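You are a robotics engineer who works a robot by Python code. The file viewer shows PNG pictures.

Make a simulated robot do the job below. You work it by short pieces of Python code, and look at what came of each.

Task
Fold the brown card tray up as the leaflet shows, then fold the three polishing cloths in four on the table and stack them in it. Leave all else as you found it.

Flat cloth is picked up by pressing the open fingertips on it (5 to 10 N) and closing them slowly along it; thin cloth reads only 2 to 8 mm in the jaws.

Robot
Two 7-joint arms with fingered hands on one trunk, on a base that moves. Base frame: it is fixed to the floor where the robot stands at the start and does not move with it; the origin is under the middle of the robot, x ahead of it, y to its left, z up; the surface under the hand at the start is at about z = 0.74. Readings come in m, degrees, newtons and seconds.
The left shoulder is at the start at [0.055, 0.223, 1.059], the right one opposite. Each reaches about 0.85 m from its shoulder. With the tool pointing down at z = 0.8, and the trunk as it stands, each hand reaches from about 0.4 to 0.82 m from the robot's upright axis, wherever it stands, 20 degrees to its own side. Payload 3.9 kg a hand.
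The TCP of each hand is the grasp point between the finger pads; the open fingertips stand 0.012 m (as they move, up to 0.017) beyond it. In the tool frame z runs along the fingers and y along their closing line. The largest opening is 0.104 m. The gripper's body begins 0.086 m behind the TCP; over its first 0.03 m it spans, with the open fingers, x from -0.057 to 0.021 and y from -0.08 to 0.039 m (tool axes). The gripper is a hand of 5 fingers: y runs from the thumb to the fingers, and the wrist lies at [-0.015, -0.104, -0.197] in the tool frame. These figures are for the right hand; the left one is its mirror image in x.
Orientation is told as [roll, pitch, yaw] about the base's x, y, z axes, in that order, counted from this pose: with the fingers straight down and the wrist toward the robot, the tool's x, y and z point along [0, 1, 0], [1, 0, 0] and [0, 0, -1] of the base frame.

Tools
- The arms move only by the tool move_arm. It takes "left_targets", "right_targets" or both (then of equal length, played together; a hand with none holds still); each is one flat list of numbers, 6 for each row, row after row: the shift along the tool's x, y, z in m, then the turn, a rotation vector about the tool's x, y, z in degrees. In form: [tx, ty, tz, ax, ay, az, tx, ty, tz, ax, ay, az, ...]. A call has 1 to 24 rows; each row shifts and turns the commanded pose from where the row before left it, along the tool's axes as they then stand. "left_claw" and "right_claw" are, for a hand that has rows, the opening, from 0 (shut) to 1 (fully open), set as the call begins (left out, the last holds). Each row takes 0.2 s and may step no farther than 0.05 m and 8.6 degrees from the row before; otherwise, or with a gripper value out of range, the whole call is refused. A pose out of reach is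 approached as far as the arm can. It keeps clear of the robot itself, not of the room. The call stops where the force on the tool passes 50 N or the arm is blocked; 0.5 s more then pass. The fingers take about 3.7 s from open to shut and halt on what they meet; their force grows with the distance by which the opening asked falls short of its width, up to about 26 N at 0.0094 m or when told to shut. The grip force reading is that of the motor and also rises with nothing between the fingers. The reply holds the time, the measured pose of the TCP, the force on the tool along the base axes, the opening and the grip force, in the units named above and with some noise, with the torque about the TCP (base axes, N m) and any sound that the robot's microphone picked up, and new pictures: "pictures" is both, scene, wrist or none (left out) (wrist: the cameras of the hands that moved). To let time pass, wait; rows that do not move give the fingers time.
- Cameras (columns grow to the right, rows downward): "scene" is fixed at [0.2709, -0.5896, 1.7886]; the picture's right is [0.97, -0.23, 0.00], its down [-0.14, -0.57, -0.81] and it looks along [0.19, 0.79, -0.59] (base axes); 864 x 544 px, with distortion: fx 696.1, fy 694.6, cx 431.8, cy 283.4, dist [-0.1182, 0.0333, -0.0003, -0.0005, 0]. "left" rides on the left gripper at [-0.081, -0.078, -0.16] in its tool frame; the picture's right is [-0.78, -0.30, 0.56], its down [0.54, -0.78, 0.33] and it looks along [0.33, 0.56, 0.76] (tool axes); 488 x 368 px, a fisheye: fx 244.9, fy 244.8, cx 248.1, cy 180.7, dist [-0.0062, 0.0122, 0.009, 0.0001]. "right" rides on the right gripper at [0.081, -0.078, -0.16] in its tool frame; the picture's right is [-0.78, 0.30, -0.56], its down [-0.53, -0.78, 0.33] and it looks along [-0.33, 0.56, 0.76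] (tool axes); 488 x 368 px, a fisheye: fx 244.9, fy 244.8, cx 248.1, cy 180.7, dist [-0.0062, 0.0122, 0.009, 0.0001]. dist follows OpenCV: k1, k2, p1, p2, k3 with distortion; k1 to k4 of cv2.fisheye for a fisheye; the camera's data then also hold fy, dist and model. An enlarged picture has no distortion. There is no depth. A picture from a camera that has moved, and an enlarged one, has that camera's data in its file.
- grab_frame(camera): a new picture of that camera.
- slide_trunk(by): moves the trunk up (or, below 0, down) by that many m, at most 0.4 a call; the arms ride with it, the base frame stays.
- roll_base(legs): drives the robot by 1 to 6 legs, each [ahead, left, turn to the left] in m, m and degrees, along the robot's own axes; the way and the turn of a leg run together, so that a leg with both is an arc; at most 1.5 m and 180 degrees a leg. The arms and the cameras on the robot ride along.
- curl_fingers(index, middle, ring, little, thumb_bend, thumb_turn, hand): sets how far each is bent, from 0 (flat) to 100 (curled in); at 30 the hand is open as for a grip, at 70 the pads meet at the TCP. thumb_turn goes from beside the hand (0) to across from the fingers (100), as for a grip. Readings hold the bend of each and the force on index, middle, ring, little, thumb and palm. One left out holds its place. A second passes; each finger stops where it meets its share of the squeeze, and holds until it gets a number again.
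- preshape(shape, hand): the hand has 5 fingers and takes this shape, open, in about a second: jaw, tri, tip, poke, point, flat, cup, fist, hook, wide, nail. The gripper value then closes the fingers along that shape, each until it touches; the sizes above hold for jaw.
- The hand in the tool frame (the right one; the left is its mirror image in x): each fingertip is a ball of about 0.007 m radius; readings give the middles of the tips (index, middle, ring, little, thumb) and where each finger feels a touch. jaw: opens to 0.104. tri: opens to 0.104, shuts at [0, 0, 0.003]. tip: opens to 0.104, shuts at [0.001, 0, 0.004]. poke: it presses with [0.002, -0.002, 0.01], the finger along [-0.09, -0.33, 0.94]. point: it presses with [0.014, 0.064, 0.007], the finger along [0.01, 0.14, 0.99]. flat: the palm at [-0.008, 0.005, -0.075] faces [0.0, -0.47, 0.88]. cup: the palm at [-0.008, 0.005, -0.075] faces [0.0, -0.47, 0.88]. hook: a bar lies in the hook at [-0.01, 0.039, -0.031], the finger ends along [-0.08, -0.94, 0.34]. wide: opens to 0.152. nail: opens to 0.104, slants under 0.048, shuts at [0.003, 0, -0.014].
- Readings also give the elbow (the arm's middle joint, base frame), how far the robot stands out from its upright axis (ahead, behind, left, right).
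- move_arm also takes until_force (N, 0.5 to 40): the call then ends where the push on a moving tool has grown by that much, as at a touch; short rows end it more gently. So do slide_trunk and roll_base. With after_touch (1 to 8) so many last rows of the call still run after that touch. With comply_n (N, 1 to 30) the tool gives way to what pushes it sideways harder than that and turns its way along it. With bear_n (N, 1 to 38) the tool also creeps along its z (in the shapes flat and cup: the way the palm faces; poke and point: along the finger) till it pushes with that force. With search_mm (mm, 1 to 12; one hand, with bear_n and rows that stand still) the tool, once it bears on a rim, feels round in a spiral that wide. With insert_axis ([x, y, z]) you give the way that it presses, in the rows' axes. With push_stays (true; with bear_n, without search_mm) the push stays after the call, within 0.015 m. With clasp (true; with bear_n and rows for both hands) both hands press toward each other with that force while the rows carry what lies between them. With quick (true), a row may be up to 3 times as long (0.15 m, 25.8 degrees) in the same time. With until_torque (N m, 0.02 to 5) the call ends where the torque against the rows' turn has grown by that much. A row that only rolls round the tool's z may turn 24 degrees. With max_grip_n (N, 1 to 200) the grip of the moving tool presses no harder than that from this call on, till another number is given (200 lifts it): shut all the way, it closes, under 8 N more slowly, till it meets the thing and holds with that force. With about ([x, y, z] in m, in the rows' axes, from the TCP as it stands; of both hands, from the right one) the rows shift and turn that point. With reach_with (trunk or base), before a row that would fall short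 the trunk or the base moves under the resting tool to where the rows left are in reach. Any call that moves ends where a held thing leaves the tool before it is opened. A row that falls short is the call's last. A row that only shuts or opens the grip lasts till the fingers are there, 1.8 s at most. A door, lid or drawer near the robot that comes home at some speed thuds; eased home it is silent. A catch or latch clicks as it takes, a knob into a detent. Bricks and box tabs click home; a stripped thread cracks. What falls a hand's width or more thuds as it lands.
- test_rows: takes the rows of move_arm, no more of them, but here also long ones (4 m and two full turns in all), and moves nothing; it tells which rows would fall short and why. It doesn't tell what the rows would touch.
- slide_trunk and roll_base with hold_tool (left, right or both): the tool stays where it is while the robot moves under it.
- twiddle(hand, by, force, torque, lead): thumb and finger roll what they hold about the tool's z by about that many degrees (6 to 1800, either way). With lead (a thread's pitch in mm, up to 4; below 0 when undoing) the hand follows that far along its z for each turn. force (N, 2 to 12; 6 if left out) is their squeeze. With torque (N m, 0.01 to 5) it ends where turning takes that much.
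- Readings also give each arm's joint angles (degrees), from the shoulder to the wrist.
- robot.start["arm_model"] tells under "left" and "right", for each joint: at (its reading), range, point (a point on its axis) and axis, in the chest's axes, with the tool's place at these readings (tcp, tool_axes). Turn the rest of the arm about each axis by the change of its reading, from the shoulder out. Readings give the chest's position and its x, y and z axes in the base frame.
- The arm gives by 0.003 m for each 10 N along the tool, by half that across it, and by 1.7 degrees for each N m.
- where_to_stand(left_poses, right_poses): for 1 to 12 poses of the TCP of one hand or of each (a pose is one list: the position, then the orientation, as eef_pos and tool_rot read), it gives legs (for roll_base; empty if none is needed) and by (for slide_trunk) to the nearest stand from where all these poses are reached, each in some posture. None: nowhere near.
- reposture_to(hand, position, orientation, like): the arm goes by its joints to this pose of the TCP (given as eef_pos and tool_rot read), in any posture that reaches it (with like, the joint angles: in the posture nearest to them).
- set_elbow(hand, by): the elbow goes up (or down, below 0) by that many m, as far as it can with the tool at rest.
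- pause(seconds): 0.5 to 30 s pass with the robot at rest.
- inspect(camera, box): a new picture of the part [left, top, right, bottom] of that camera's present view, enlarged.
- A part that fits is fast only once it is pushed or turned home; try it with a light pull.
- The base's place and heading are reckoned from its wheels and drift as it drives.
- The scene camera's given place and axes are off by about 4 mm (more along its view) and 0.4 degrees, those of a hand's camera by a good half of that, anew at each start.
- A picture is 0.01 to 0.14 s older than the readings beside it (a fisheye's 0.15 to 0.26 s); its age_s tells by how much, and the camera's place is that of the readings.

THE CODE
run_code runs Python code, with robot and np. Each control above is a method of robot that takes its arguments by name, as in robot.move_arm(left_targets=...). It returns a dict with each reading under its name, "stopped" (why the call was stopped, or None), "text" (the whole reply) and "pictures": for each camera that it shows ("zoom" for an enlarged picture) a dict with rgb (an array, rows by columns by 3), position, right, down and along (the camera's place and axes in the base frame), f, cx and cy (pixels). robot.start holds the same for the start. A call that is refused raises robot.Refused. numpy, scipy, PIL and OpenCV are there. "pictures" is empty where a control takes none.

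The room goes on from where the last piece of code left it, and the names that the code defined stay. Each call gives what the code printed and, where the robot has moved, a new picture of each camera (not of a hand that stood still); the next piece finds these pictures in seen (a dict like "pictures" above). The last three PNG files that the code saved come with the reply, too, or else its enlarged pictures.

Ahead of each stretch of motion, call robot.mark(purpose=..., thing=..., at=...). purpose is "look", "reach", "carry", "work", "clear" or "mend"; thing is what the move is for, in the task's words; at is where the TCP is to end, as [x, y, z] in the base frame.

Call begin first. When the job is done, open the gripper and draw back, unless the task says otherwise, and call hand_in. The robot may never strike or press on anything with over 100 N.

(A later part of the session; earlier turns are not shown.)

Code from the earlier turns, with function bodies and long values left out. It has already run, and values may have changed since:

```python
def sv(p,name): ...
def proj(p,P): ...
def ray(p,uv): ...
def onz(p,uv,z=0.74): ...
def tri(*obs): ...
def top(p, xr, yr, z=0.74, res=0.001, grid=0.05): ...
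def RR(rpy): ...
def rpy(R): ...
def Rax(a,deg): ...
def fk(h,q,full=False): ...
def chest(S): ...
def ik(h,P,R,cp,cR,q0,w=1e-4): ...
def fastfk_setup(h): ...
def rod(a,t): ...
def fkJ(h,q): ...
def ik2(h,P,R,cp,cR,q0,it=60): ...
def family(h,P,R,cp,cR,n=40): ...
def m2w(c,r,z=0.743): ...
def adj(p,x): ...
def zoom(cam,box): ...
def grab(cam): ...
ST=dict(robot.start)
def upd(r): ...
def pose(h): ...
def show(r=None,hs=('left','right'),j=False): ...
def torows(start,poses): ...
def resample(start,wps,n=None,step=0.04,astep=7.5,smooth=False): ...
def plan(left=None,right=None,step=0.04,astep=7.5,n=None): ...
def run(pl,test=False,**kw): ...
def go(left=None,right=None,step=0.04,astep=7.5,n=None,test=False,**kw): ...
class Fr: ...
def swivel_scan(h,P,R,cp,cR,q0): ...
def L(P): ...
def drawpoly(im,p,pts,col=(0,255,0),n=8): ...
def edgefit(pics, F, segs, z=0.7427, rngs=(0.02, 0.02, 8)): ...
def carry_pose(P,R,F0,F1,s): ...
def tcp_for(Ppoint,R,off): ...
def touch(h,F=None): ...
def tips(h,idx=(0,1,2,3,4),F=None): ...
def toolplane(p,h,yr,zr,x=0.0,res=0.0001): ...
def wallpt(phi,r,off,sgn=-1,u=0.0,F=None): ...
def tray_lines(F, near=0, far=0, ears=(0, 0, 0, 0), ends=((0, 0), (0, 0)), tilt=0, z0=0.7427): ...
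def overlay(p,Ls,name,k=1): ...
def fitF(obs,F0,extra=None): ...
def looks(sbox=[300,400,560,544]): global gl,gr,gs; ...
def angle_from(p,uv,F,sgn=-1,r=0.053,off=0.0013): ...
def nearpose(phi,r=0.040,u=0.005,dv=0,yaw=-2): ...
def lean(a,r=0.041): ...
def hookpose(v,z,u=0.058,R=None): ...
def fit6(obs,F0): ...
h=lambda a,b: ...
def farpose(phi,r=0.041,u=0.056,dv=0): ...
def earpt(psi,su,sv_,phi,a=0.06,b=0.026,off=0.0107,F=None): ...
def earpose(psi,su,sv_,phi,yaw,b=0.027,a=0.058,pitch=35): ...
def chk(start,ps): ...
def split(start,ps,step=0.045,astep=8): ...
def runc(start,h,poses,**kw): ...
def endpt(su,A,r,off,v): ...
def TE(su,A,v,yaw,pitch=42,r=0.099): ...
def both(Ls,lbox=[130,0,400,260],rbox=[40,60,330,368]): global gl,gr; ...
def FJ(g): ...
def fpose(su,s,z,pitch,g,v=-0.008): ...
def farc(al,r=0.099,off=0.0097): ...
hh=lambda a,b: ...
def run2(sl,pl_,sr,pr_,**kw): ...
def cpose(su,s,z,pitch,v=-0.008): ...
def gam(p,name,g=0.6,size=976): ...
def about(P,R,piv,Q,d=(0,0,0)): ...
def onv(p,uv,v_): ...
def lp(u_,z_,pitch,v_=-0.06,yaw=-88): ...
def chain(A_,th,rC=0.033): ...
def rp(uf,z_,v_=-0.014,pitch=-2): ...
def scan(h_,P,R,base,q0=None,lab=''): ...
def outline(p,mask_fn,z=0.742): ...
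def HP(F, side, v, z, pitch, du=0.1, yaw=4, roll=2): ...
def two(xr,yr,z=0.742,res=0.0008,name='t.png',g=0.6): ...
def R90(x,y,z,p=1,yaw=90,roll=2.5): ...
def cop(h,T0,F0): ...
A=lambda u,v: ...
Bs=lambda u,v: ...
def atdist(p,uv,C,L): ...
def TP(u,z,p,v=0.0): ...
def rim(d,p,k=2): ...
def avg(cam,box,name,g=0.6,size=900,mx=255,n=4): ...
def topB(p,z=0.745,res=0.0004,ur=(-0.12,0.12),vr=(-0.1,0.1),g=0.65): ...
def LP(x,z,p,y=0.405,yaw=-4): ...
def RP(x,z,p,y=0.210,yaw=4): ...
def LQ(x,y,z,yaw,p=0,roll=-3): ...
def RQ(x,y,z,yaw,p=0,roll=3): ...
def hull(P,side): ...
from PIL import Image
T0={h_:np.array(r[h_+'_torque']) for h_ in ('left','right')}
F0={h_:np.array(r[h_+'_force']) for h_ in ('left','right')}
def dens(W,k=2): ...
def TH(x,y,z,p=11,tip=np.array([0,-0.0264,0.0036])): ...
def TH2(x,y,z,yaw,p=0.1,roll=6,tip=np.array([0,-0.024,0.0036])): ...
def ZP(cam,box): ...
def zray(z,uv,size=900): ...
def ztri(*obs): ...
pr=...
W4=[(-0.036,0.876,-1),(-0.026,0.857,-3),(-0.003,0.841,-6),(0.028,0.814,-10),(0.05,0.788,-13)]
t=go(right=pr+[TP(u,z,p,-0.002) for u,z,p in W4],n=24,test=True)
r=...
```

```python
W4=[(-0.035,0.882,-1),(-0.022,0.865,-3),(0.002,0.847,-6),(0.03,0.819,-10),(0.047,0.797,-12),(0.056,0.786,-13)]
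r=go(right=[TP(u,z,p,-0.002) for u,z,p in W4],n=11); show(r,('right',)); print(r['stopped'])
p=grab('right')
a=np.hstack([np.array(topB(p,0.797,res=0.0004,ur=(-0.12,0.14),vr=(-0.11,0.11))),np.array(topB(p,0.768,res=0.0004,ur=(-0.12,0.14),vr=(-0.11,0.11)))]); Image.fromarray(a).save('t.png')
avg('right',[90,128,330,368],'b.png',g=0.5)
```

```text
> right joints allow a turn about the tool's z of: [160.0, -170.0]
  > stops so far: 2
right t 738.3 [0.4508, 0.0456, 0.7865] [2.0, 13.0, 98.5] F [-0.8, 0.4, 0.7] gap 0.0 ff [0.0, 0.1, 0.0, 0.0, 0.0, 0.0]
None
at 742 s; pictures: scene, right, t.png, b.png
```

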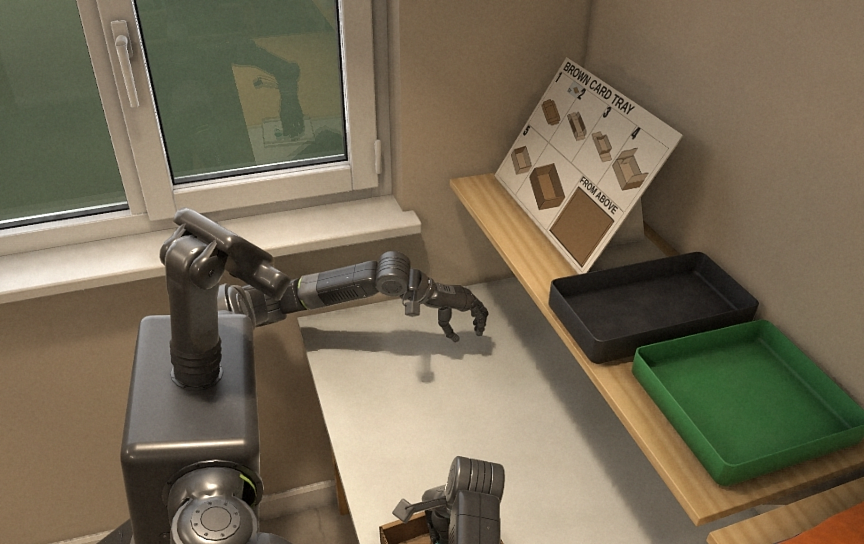

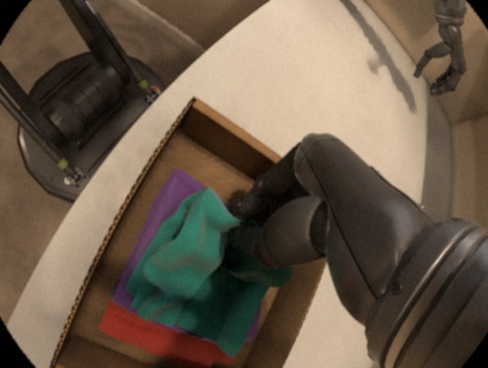

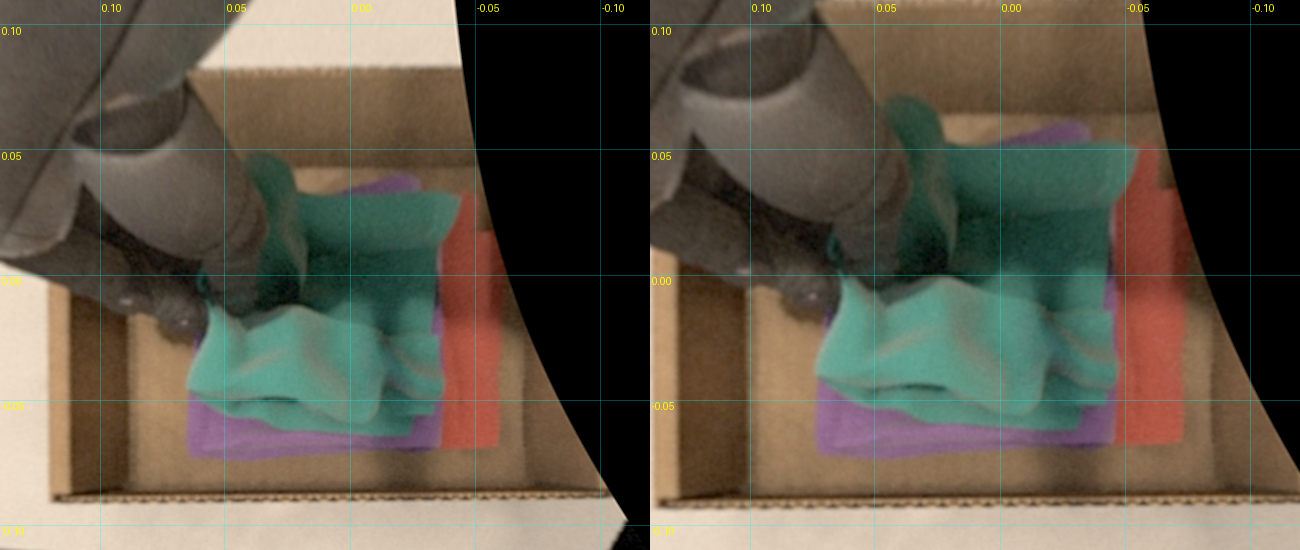

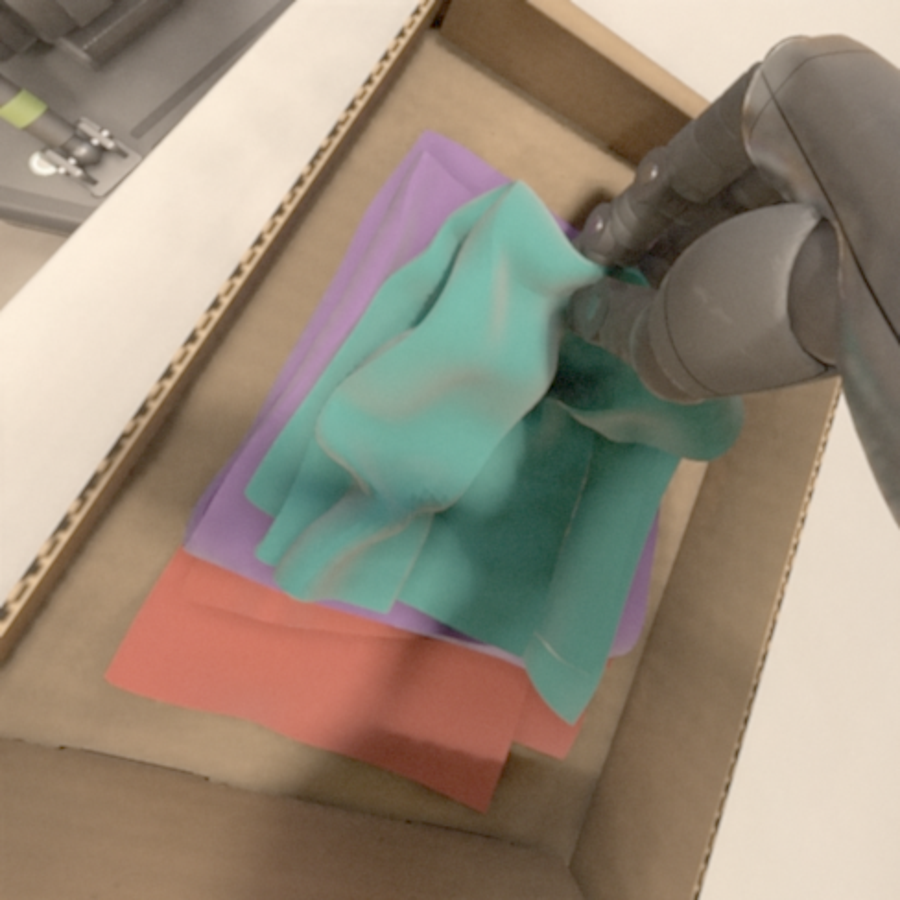

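```python
W=[(0.057,0.786,-11),(0.060,0.785,-6),(0.063,0.785,-1),(0.066,0.785,4),(0.069,0.786,8),(0.070,0.792,10),(0.066,0.812,8),(0.05,0.835,4),(0.03,0.855,0)]
pr=[TP(u,z,p,-0.002) for u,z,p in W]
robot.mark(purpose='clear',thing='teal polishing cloth',at=list(np.round(pr[-1][0],3)))
r=runc(pose('right'),'right',pr,right_claw=0.24,until_force=6); show(r,('right',)); print(r['stopped'])
p=grab('right')
a=np.hstack([np.array(topB(p,0.797,res=0.0004,ur=(-0.12,0.14),vr=(-0.11,0.11))),np.array(topB(p,0.768,res=0.0004,ur=(-0.12,0.14),vr=(-0.11,0.11)))]); Image.fromarray(a).save('t.png')
avg('right',[100,138,330,368],'b.png',g=0.5)
```

```text
> right joints allow a turn about the tool's z of: [170.0, -160.0]
  > stops so far: 2
right t 748.2 [0.4555, 0.0189, 0.8546] [1.9, -0.3, 98.5] F [-0.5, 0.1, 0.7] gap 0.0253 ff [0.0, 0.0, 0.0, 0.1, 0.0, 0.0]
None
at 748 s; pictures: scene, right, t.png, b.png
```

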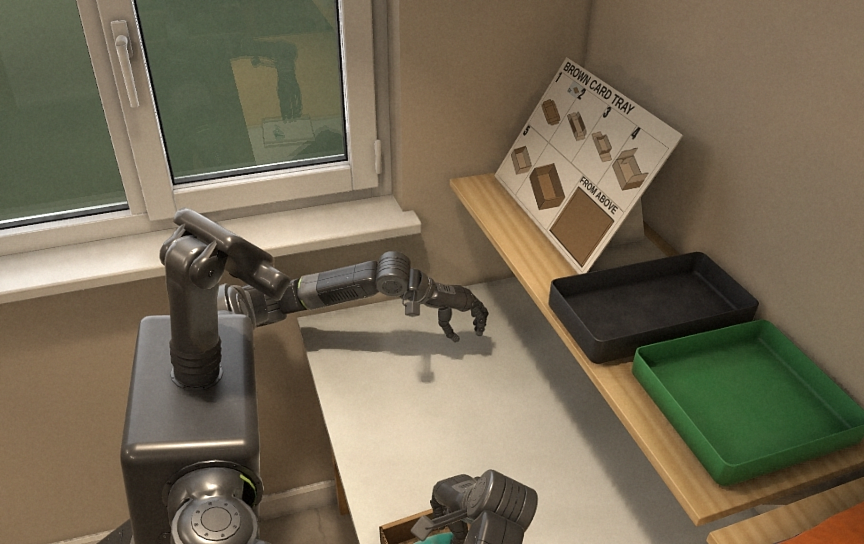

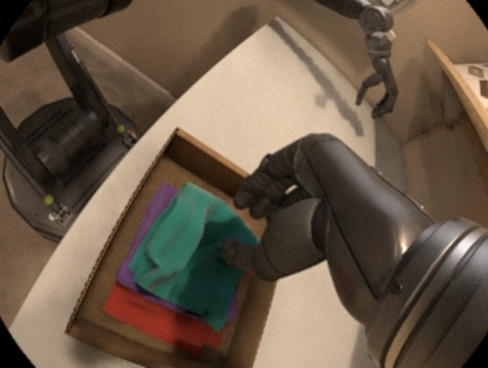

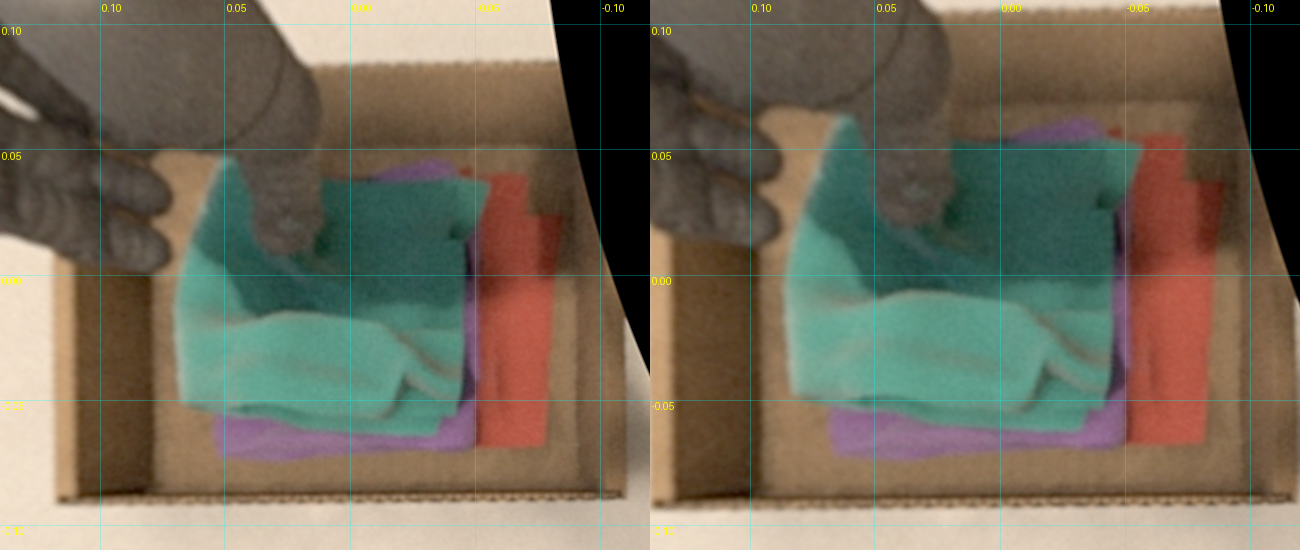

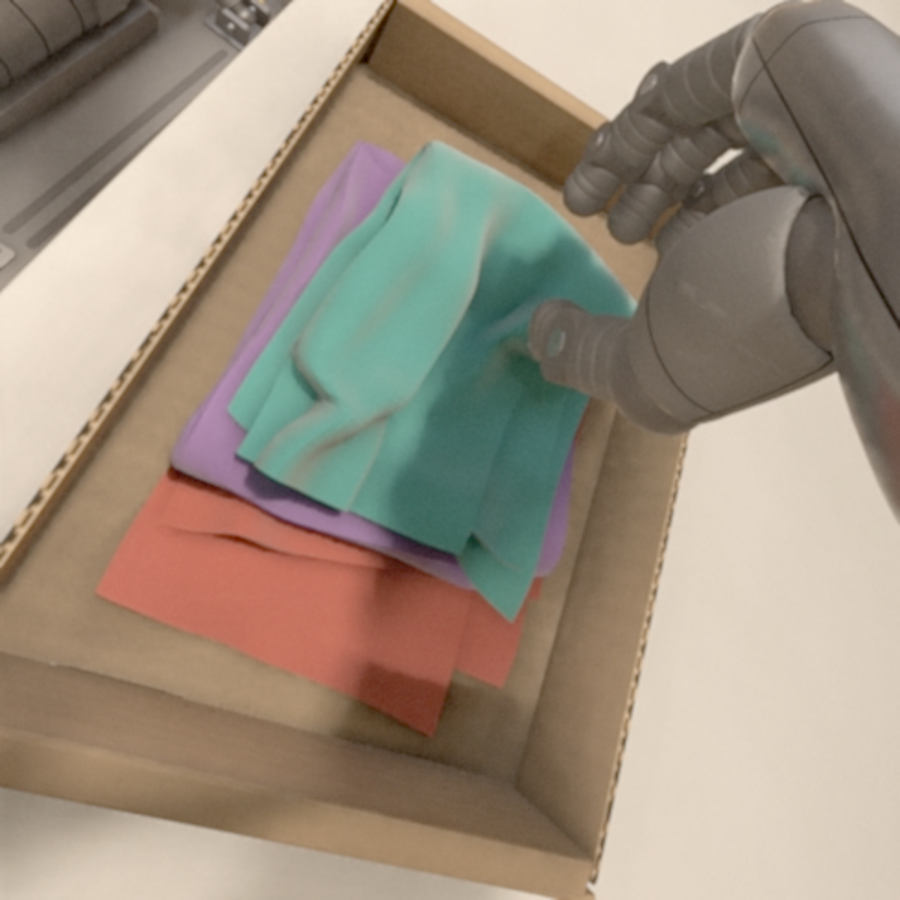

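```python
avg('scene',[375,490,505,544],'a.png',g=0.5); avg('right',[120,165,260,305],'b.png',g=0.5)
za=ZP('scene',[375,490,505,544]); zb=ZP('right',[120,165,260,305])
```

```text
at 748 s; pictures: a.png, b.png
```

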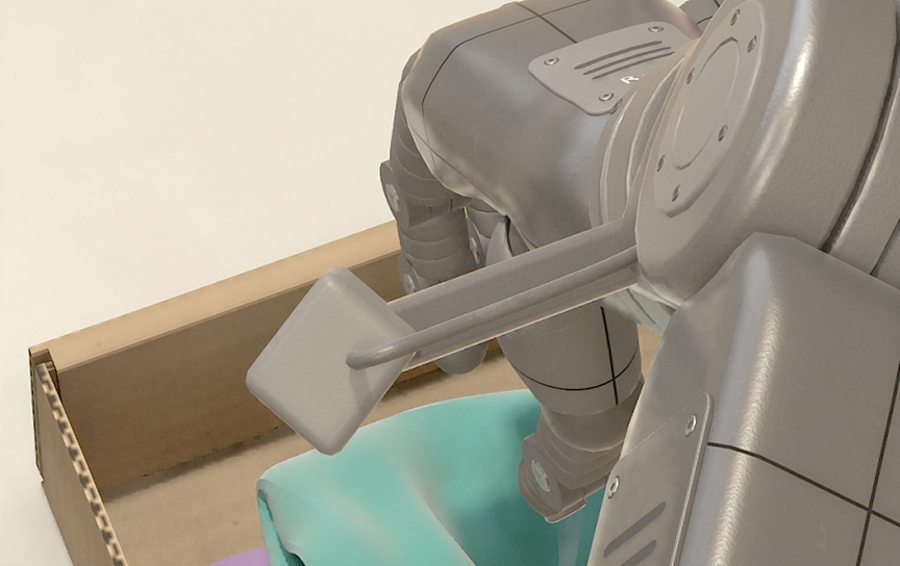

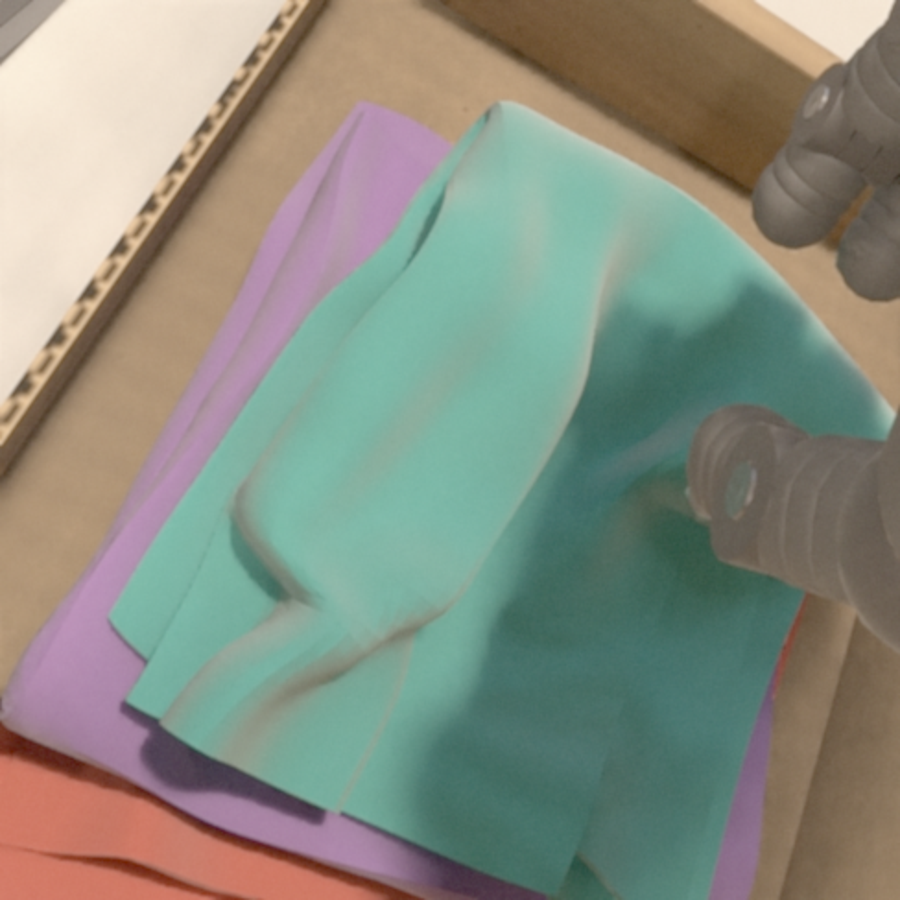

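```python
print('teal fold end',ztri((za,(262,482)),(zb,(497,103))))
print('purple corner',ztri((za,(212,565)),(zb,(362,102))))
zc=ZP('right',[155,108,205,158]); Image.fromarray(zc['rgb']).resize((900,900)).save('c.png')
pR=grab('right'); pS=grab('scene')
print('rim corner',tri((pR,(177,128)),(pS,(379.5,527))))
```

```text
teal fold end (array([0.4034, 0.0954, 0.7108]), [0.0017, 0.0017])
purple corner (array([0.3811, 0.0539, 0.7485]), [0.0001, 0.0001])
rim corner (array([0.3554, 0.0931, 0.7984]), [np.float64(0.0019022586053679014), np.float64(0.0019022586053678014)])
at 748 s; pictures: c.png
```

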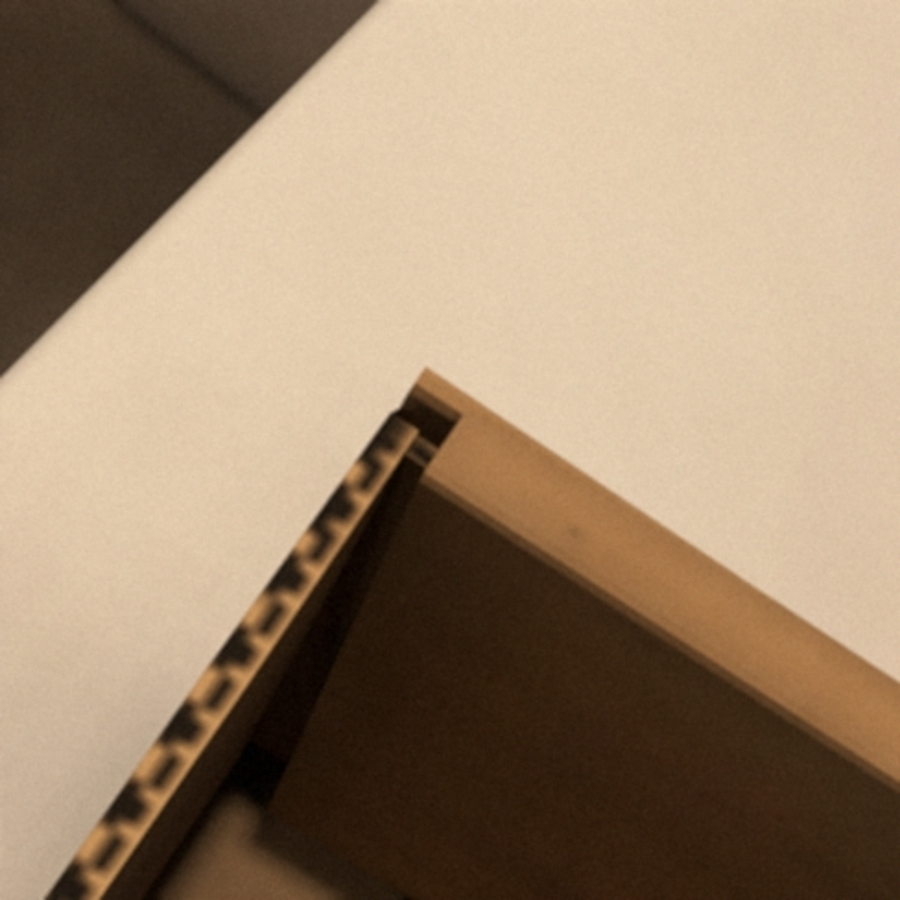

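```python
pr=[TP(0.021,0.815,0,-0.024),TP(0.019,0.772,0,-0.028)]
robot.mark(purpose='work',thing='teal polishing cloth',at=list(np.round(TP(0.019,0.763,0,-0.028)[0],3)))
r=go(right=pr,n=6,right_claw=0.45); show(r,('right',)); print(r['stopped'])
r=robot.move_arm(right_targets=[0]*42,bear_n=7); upd(r); show(r,('right',))
avg('right',[110,120,330,340],'b.png',g=0.5)
```

```text
> right joints allow a turn about the tool's z of: [70.0, -170.0]
  > stops so far: 2
right t 749.9 [0.4312, 0.0041, 0.7724] [2.1, 0.2, 98.5] F [-0.2, 0.0, 1.2] gap 0.0454 ff [0.0, 0.1, 0.1, 0.1, 0.1, 0.1]
None
  > right joints allow a turn about the tool's z of: [70.0, -170.0]
  > stops so far: 2
right t 752.0 [0.431, 0.0041, 0.7659] [2.1, 0.1, 98.5] F [-0.5, -0.4, 4.4] gap 0.0471 ff [0.1, 0.0, 0.0, 0.0, 0.0, 0.1]
at 752 s; pictures: scene, right, b.png
```

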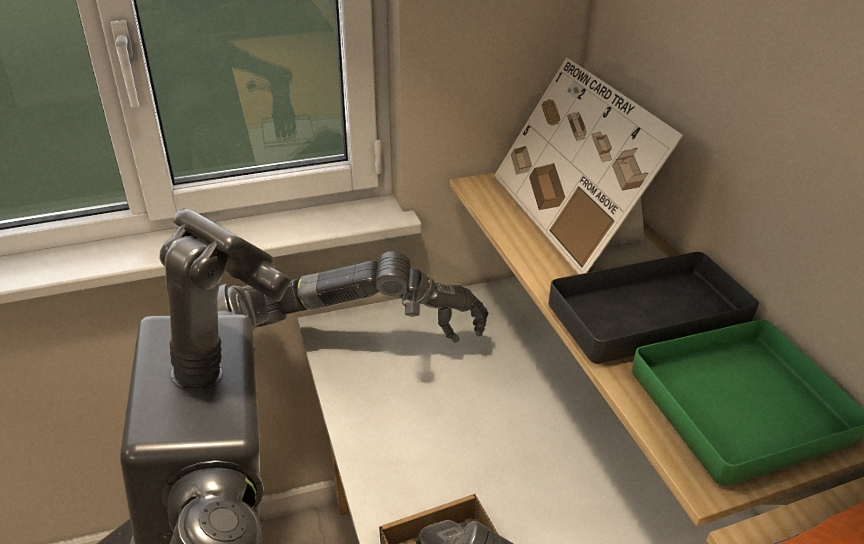

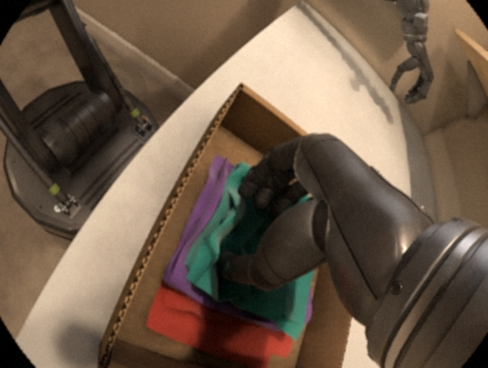

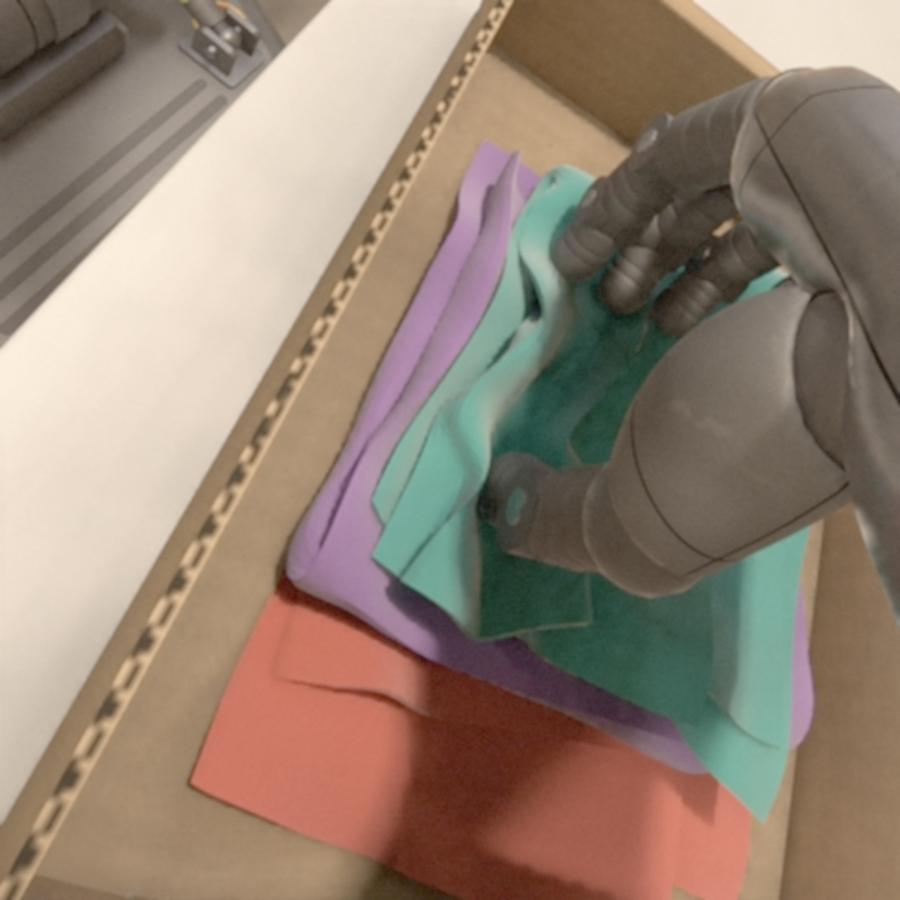

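```python
pr=[TP(0.019,0.79,0,-0.028),TP(0.019,0.825,0,-0.026),TP(0.01,0.865,0,-0.015)]
robot.mark(purpose='clear',thing='teal polishing cloth',at=list(np.round(pr[-1][0],3)))
r=go(right=pr,n=6); show(r,('right',)); print(r['stopped'])
p=grab('right'); pA=p
a=np.hstack([np.array(topB(p,0.797,res=0.0004,ur=(-0.12,0.14),vr=(-0.11,0.11))),np.array(topB(p,0.768,res=0.0004,ur=(-0.12,0.14),vr=(-0.11,0.11)))]); Image.fromarray(a).save('t.png')
avg('right',[120,130,310,320],'b.png',g=0.5); zA=ZP('right',[120,130,310,320])
```

```text
> right joints allow a turn about the tool's z of: [60.0, -160.0]
  > stops so far: 2
right t 753.6 [0.4447, -0.0017, 0.8639] [2.1, 0.2, 98.5] F [-0.4, 0.0, 0.7] gap 0.0469 ff [0.1, 0.1, 0.0, 0.0, 0.2, 0.0]
None
at 754 s; pictures: scene, right, t.png, b.png
```

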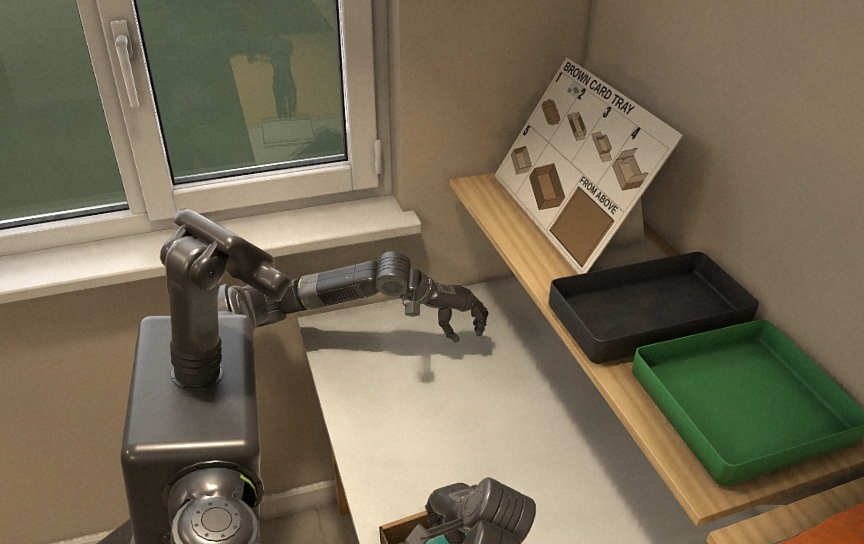

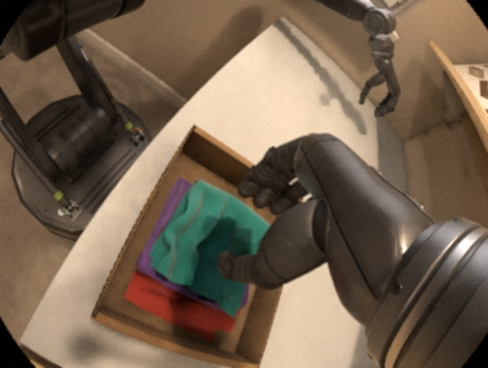

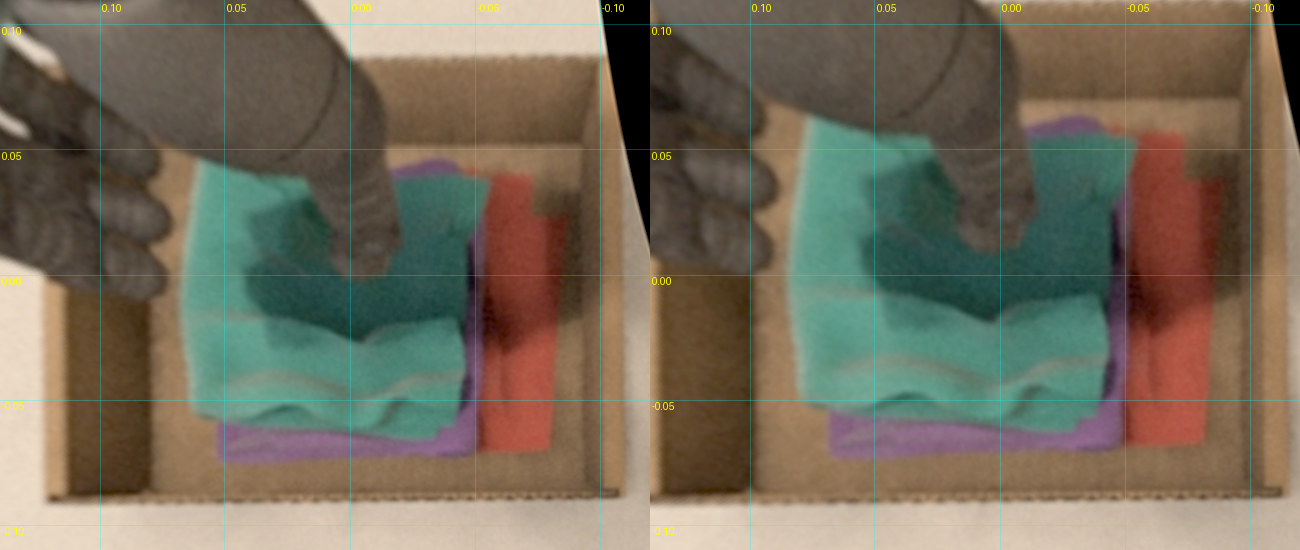

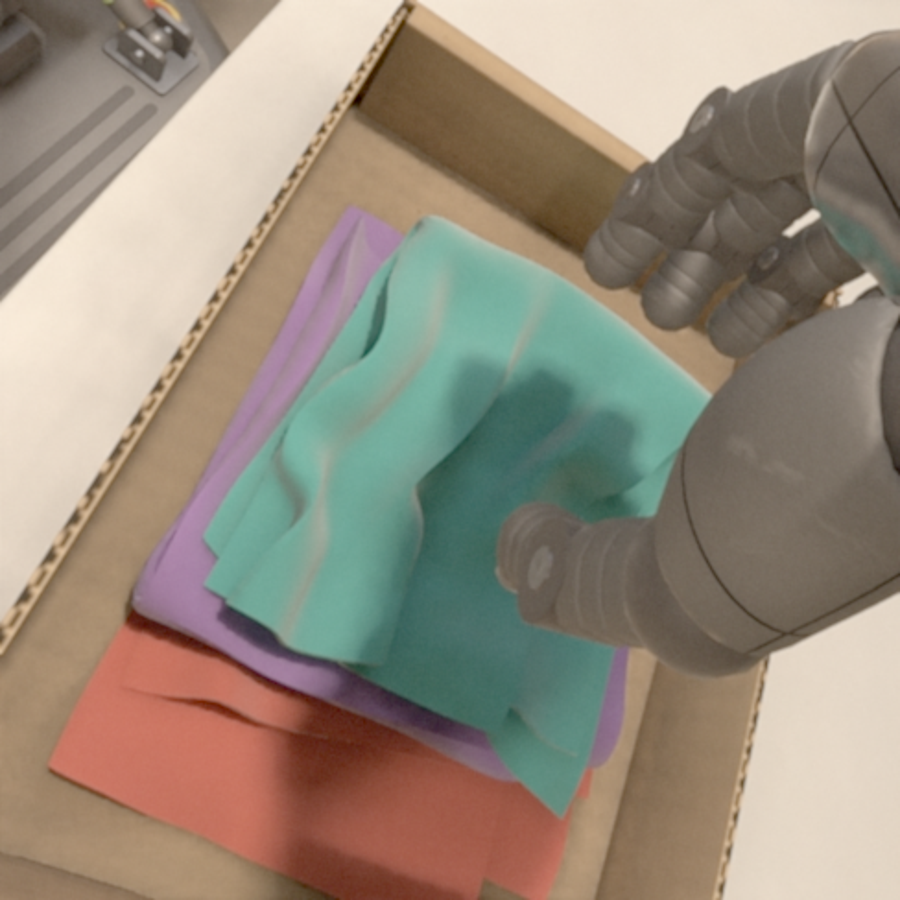

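```python
pr=[RQ(0.452,-0.025,0.915,80,1,2),RQ(0.475,-0.075,0.965,50,3,2)]
P,Rm=pose('left'); pl=[(P+np.array([0,-0.015,0.012]),Rm),(P+np.array([0,-0.04,0.03]),Rm)]
t=go(left=pl,right=pr,n=10,test=True)
robot.mark(purpose='clear',thing='brown card tray',at=[0.475,-0.075,0.965])
if 'every row' in t['text']:
    r=go(left=pl,right=pr,n=10,left_claw=1,right_claw=1); show(r,j=True); print(r['stopped'])
    p=grab('right')
    a=np.hstack([np.array(topB(p,0.797,res=0.0004,ur=(-0.13,0.14),vr=(-0.11,0.11))),np.array(topB(p,0.765,res=0.0004,ur=(-0.13,0.14),vr=(-0.11,0.11)))]); Image.fromarray(a).save('t.png')
    c=proj(p,np.array([0.461,0.0,0.77])); c=np.array(c).ravel(); print(c)
    box=[int(c[0]-100),int(c[1]-100),int(c[0]+100),int(min(368,c[1]+100))]
    avg('right',box,'b.png',g=0.55); zB=ZP('right',box)
```

```text
10 rows; test: every row is in reach
left fingertips at the last pose, as now bent (base frame): [[0.654, 0.471, 0.85], [0.656, 0.488, 0.849], [0.657, 0.504, 0.853], [0.657, 0.521, 0.864], [0.606, 0.481, 0.837]]
right fingertips at the last pose, as now bent (base frame): [[0.49, -0.047, 0.962], [0.503, -0.059, 0.962], [0.515, -0.069, 0.965], [0.529, -0.078, 0.977], [0.455, -0.099, 0.96]]
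  > left joints allow a turn about the tool's z of: [200.0, -70.0]
  > right joints allow a turn about the tool's z of: [180.0, -180.0]
  > stops so far: 2
left t 756.8 [0.6298, 0.4791, 0.8463] [-2.5, -15.9, -4.2] F [-1.2, -0.3, -0.1] gap 0.1018 ff [0.0, 0.0, 0.1, 0.0, 0.0, 0.1] q [29.7, 52.4, -9.7, 115.3, 42.8, -67.2, 24.7] el [0.229, 0.632, 0.8801]
right t 756.8 [0.4746, -0.0746, 0.964] [2.1, -3.2, 50.0] F [-0.5, 0.1, 0.6] gap 0.0958 ff [0.0, 0.0, 0.1, 0.0, 0.0, 0.1] q [95.7, 78.1, -66.5, 127.5, 103.6, -66.2, 1.3] el [0.219, -0.389, 1.065]
None
[153.8092 210.9697]
at 762 s; pictures: scene, right, left, t.png, b.png
```

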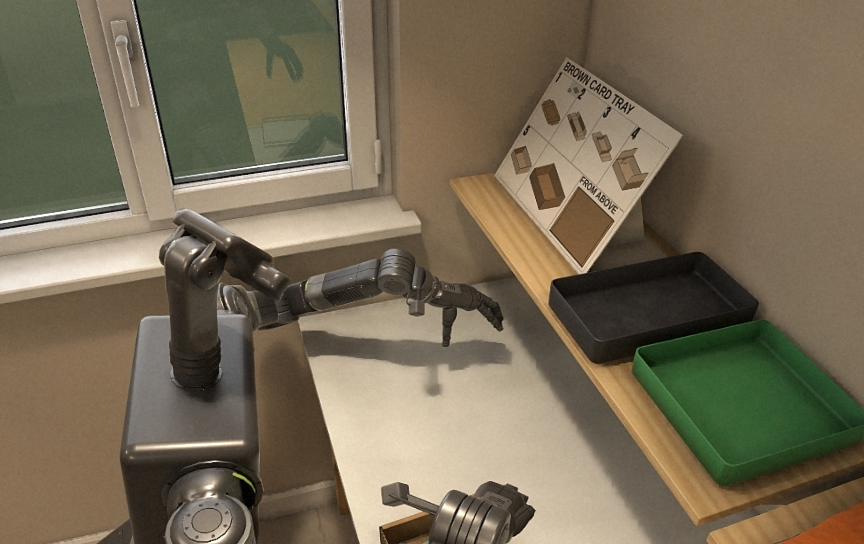

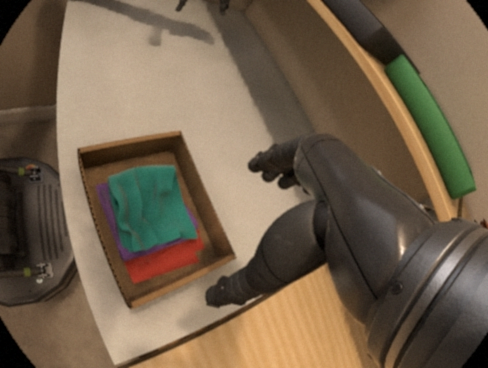

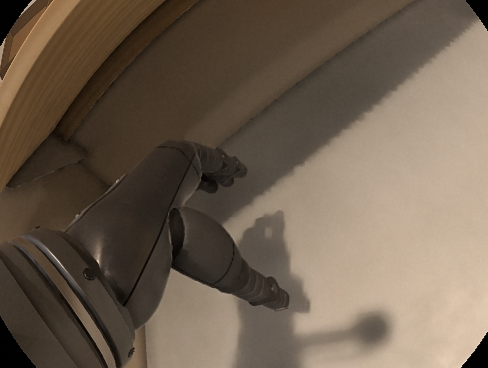

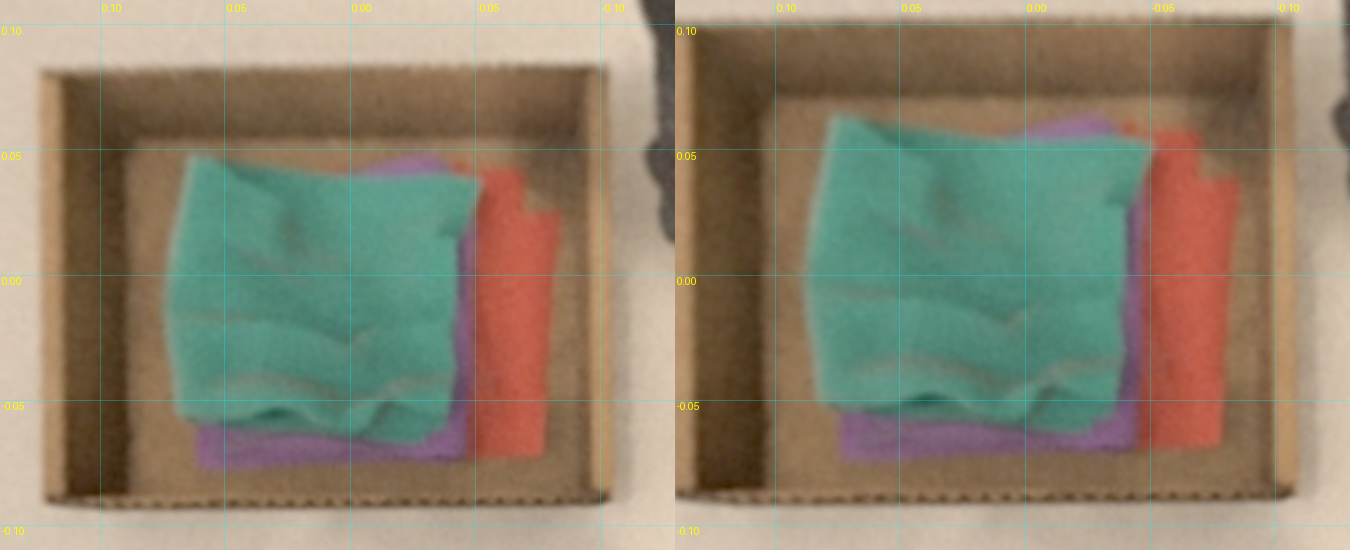

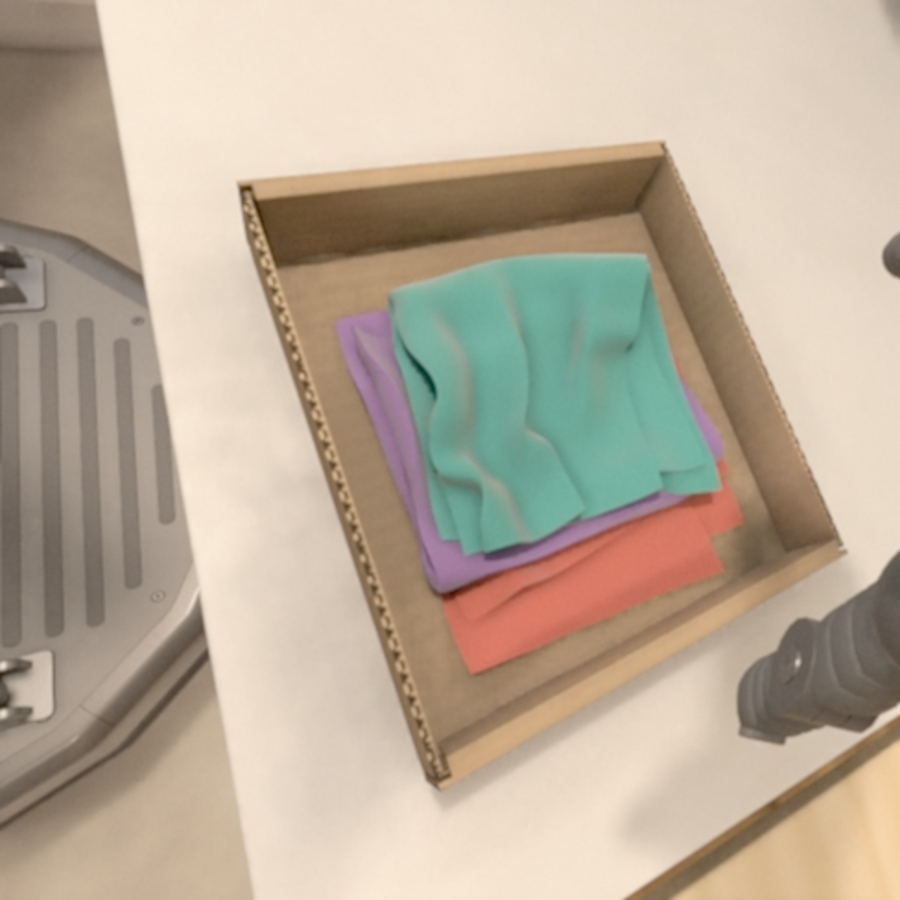

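```python
s0=robot.start['pictures']['scene']['rgb']; s1=grab('scene')['rgb']
Image.fromarray(np.vstack([s0,s1])).save('t.png')
```

```text
at 764 s; pictures: t.png
```

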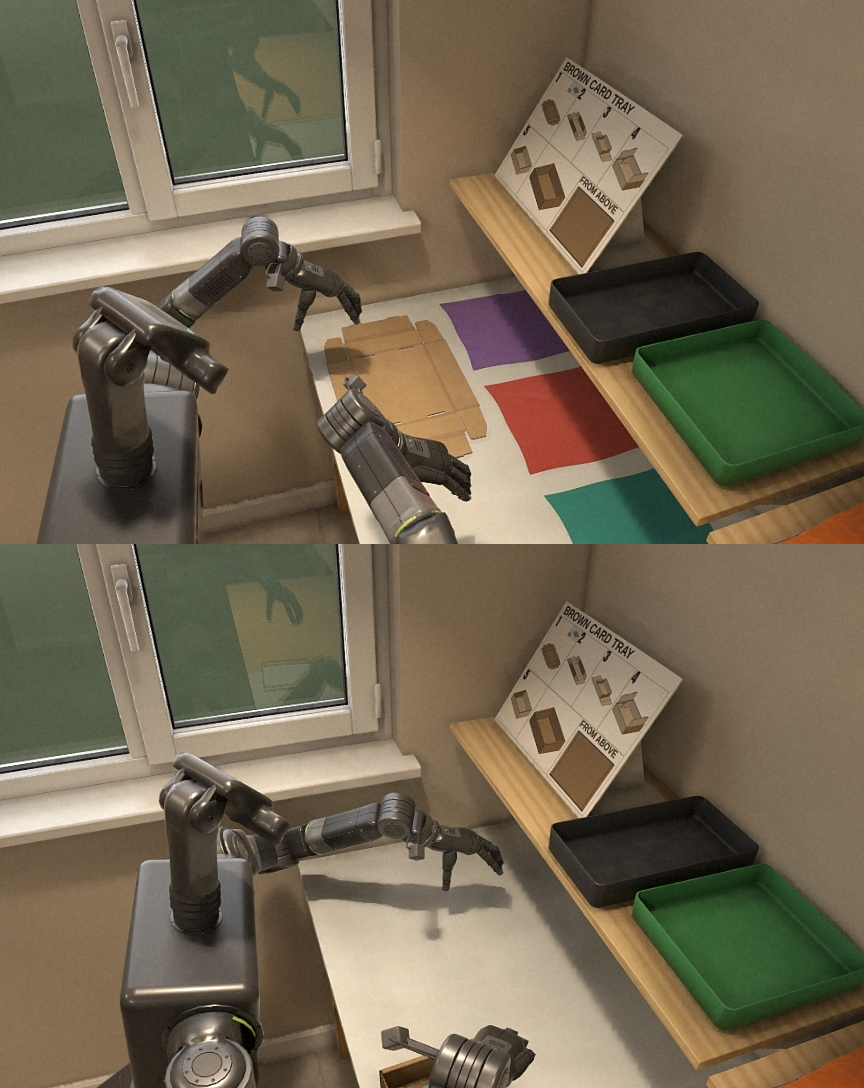

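Request:
hand_in()

```text
Handed in.
```

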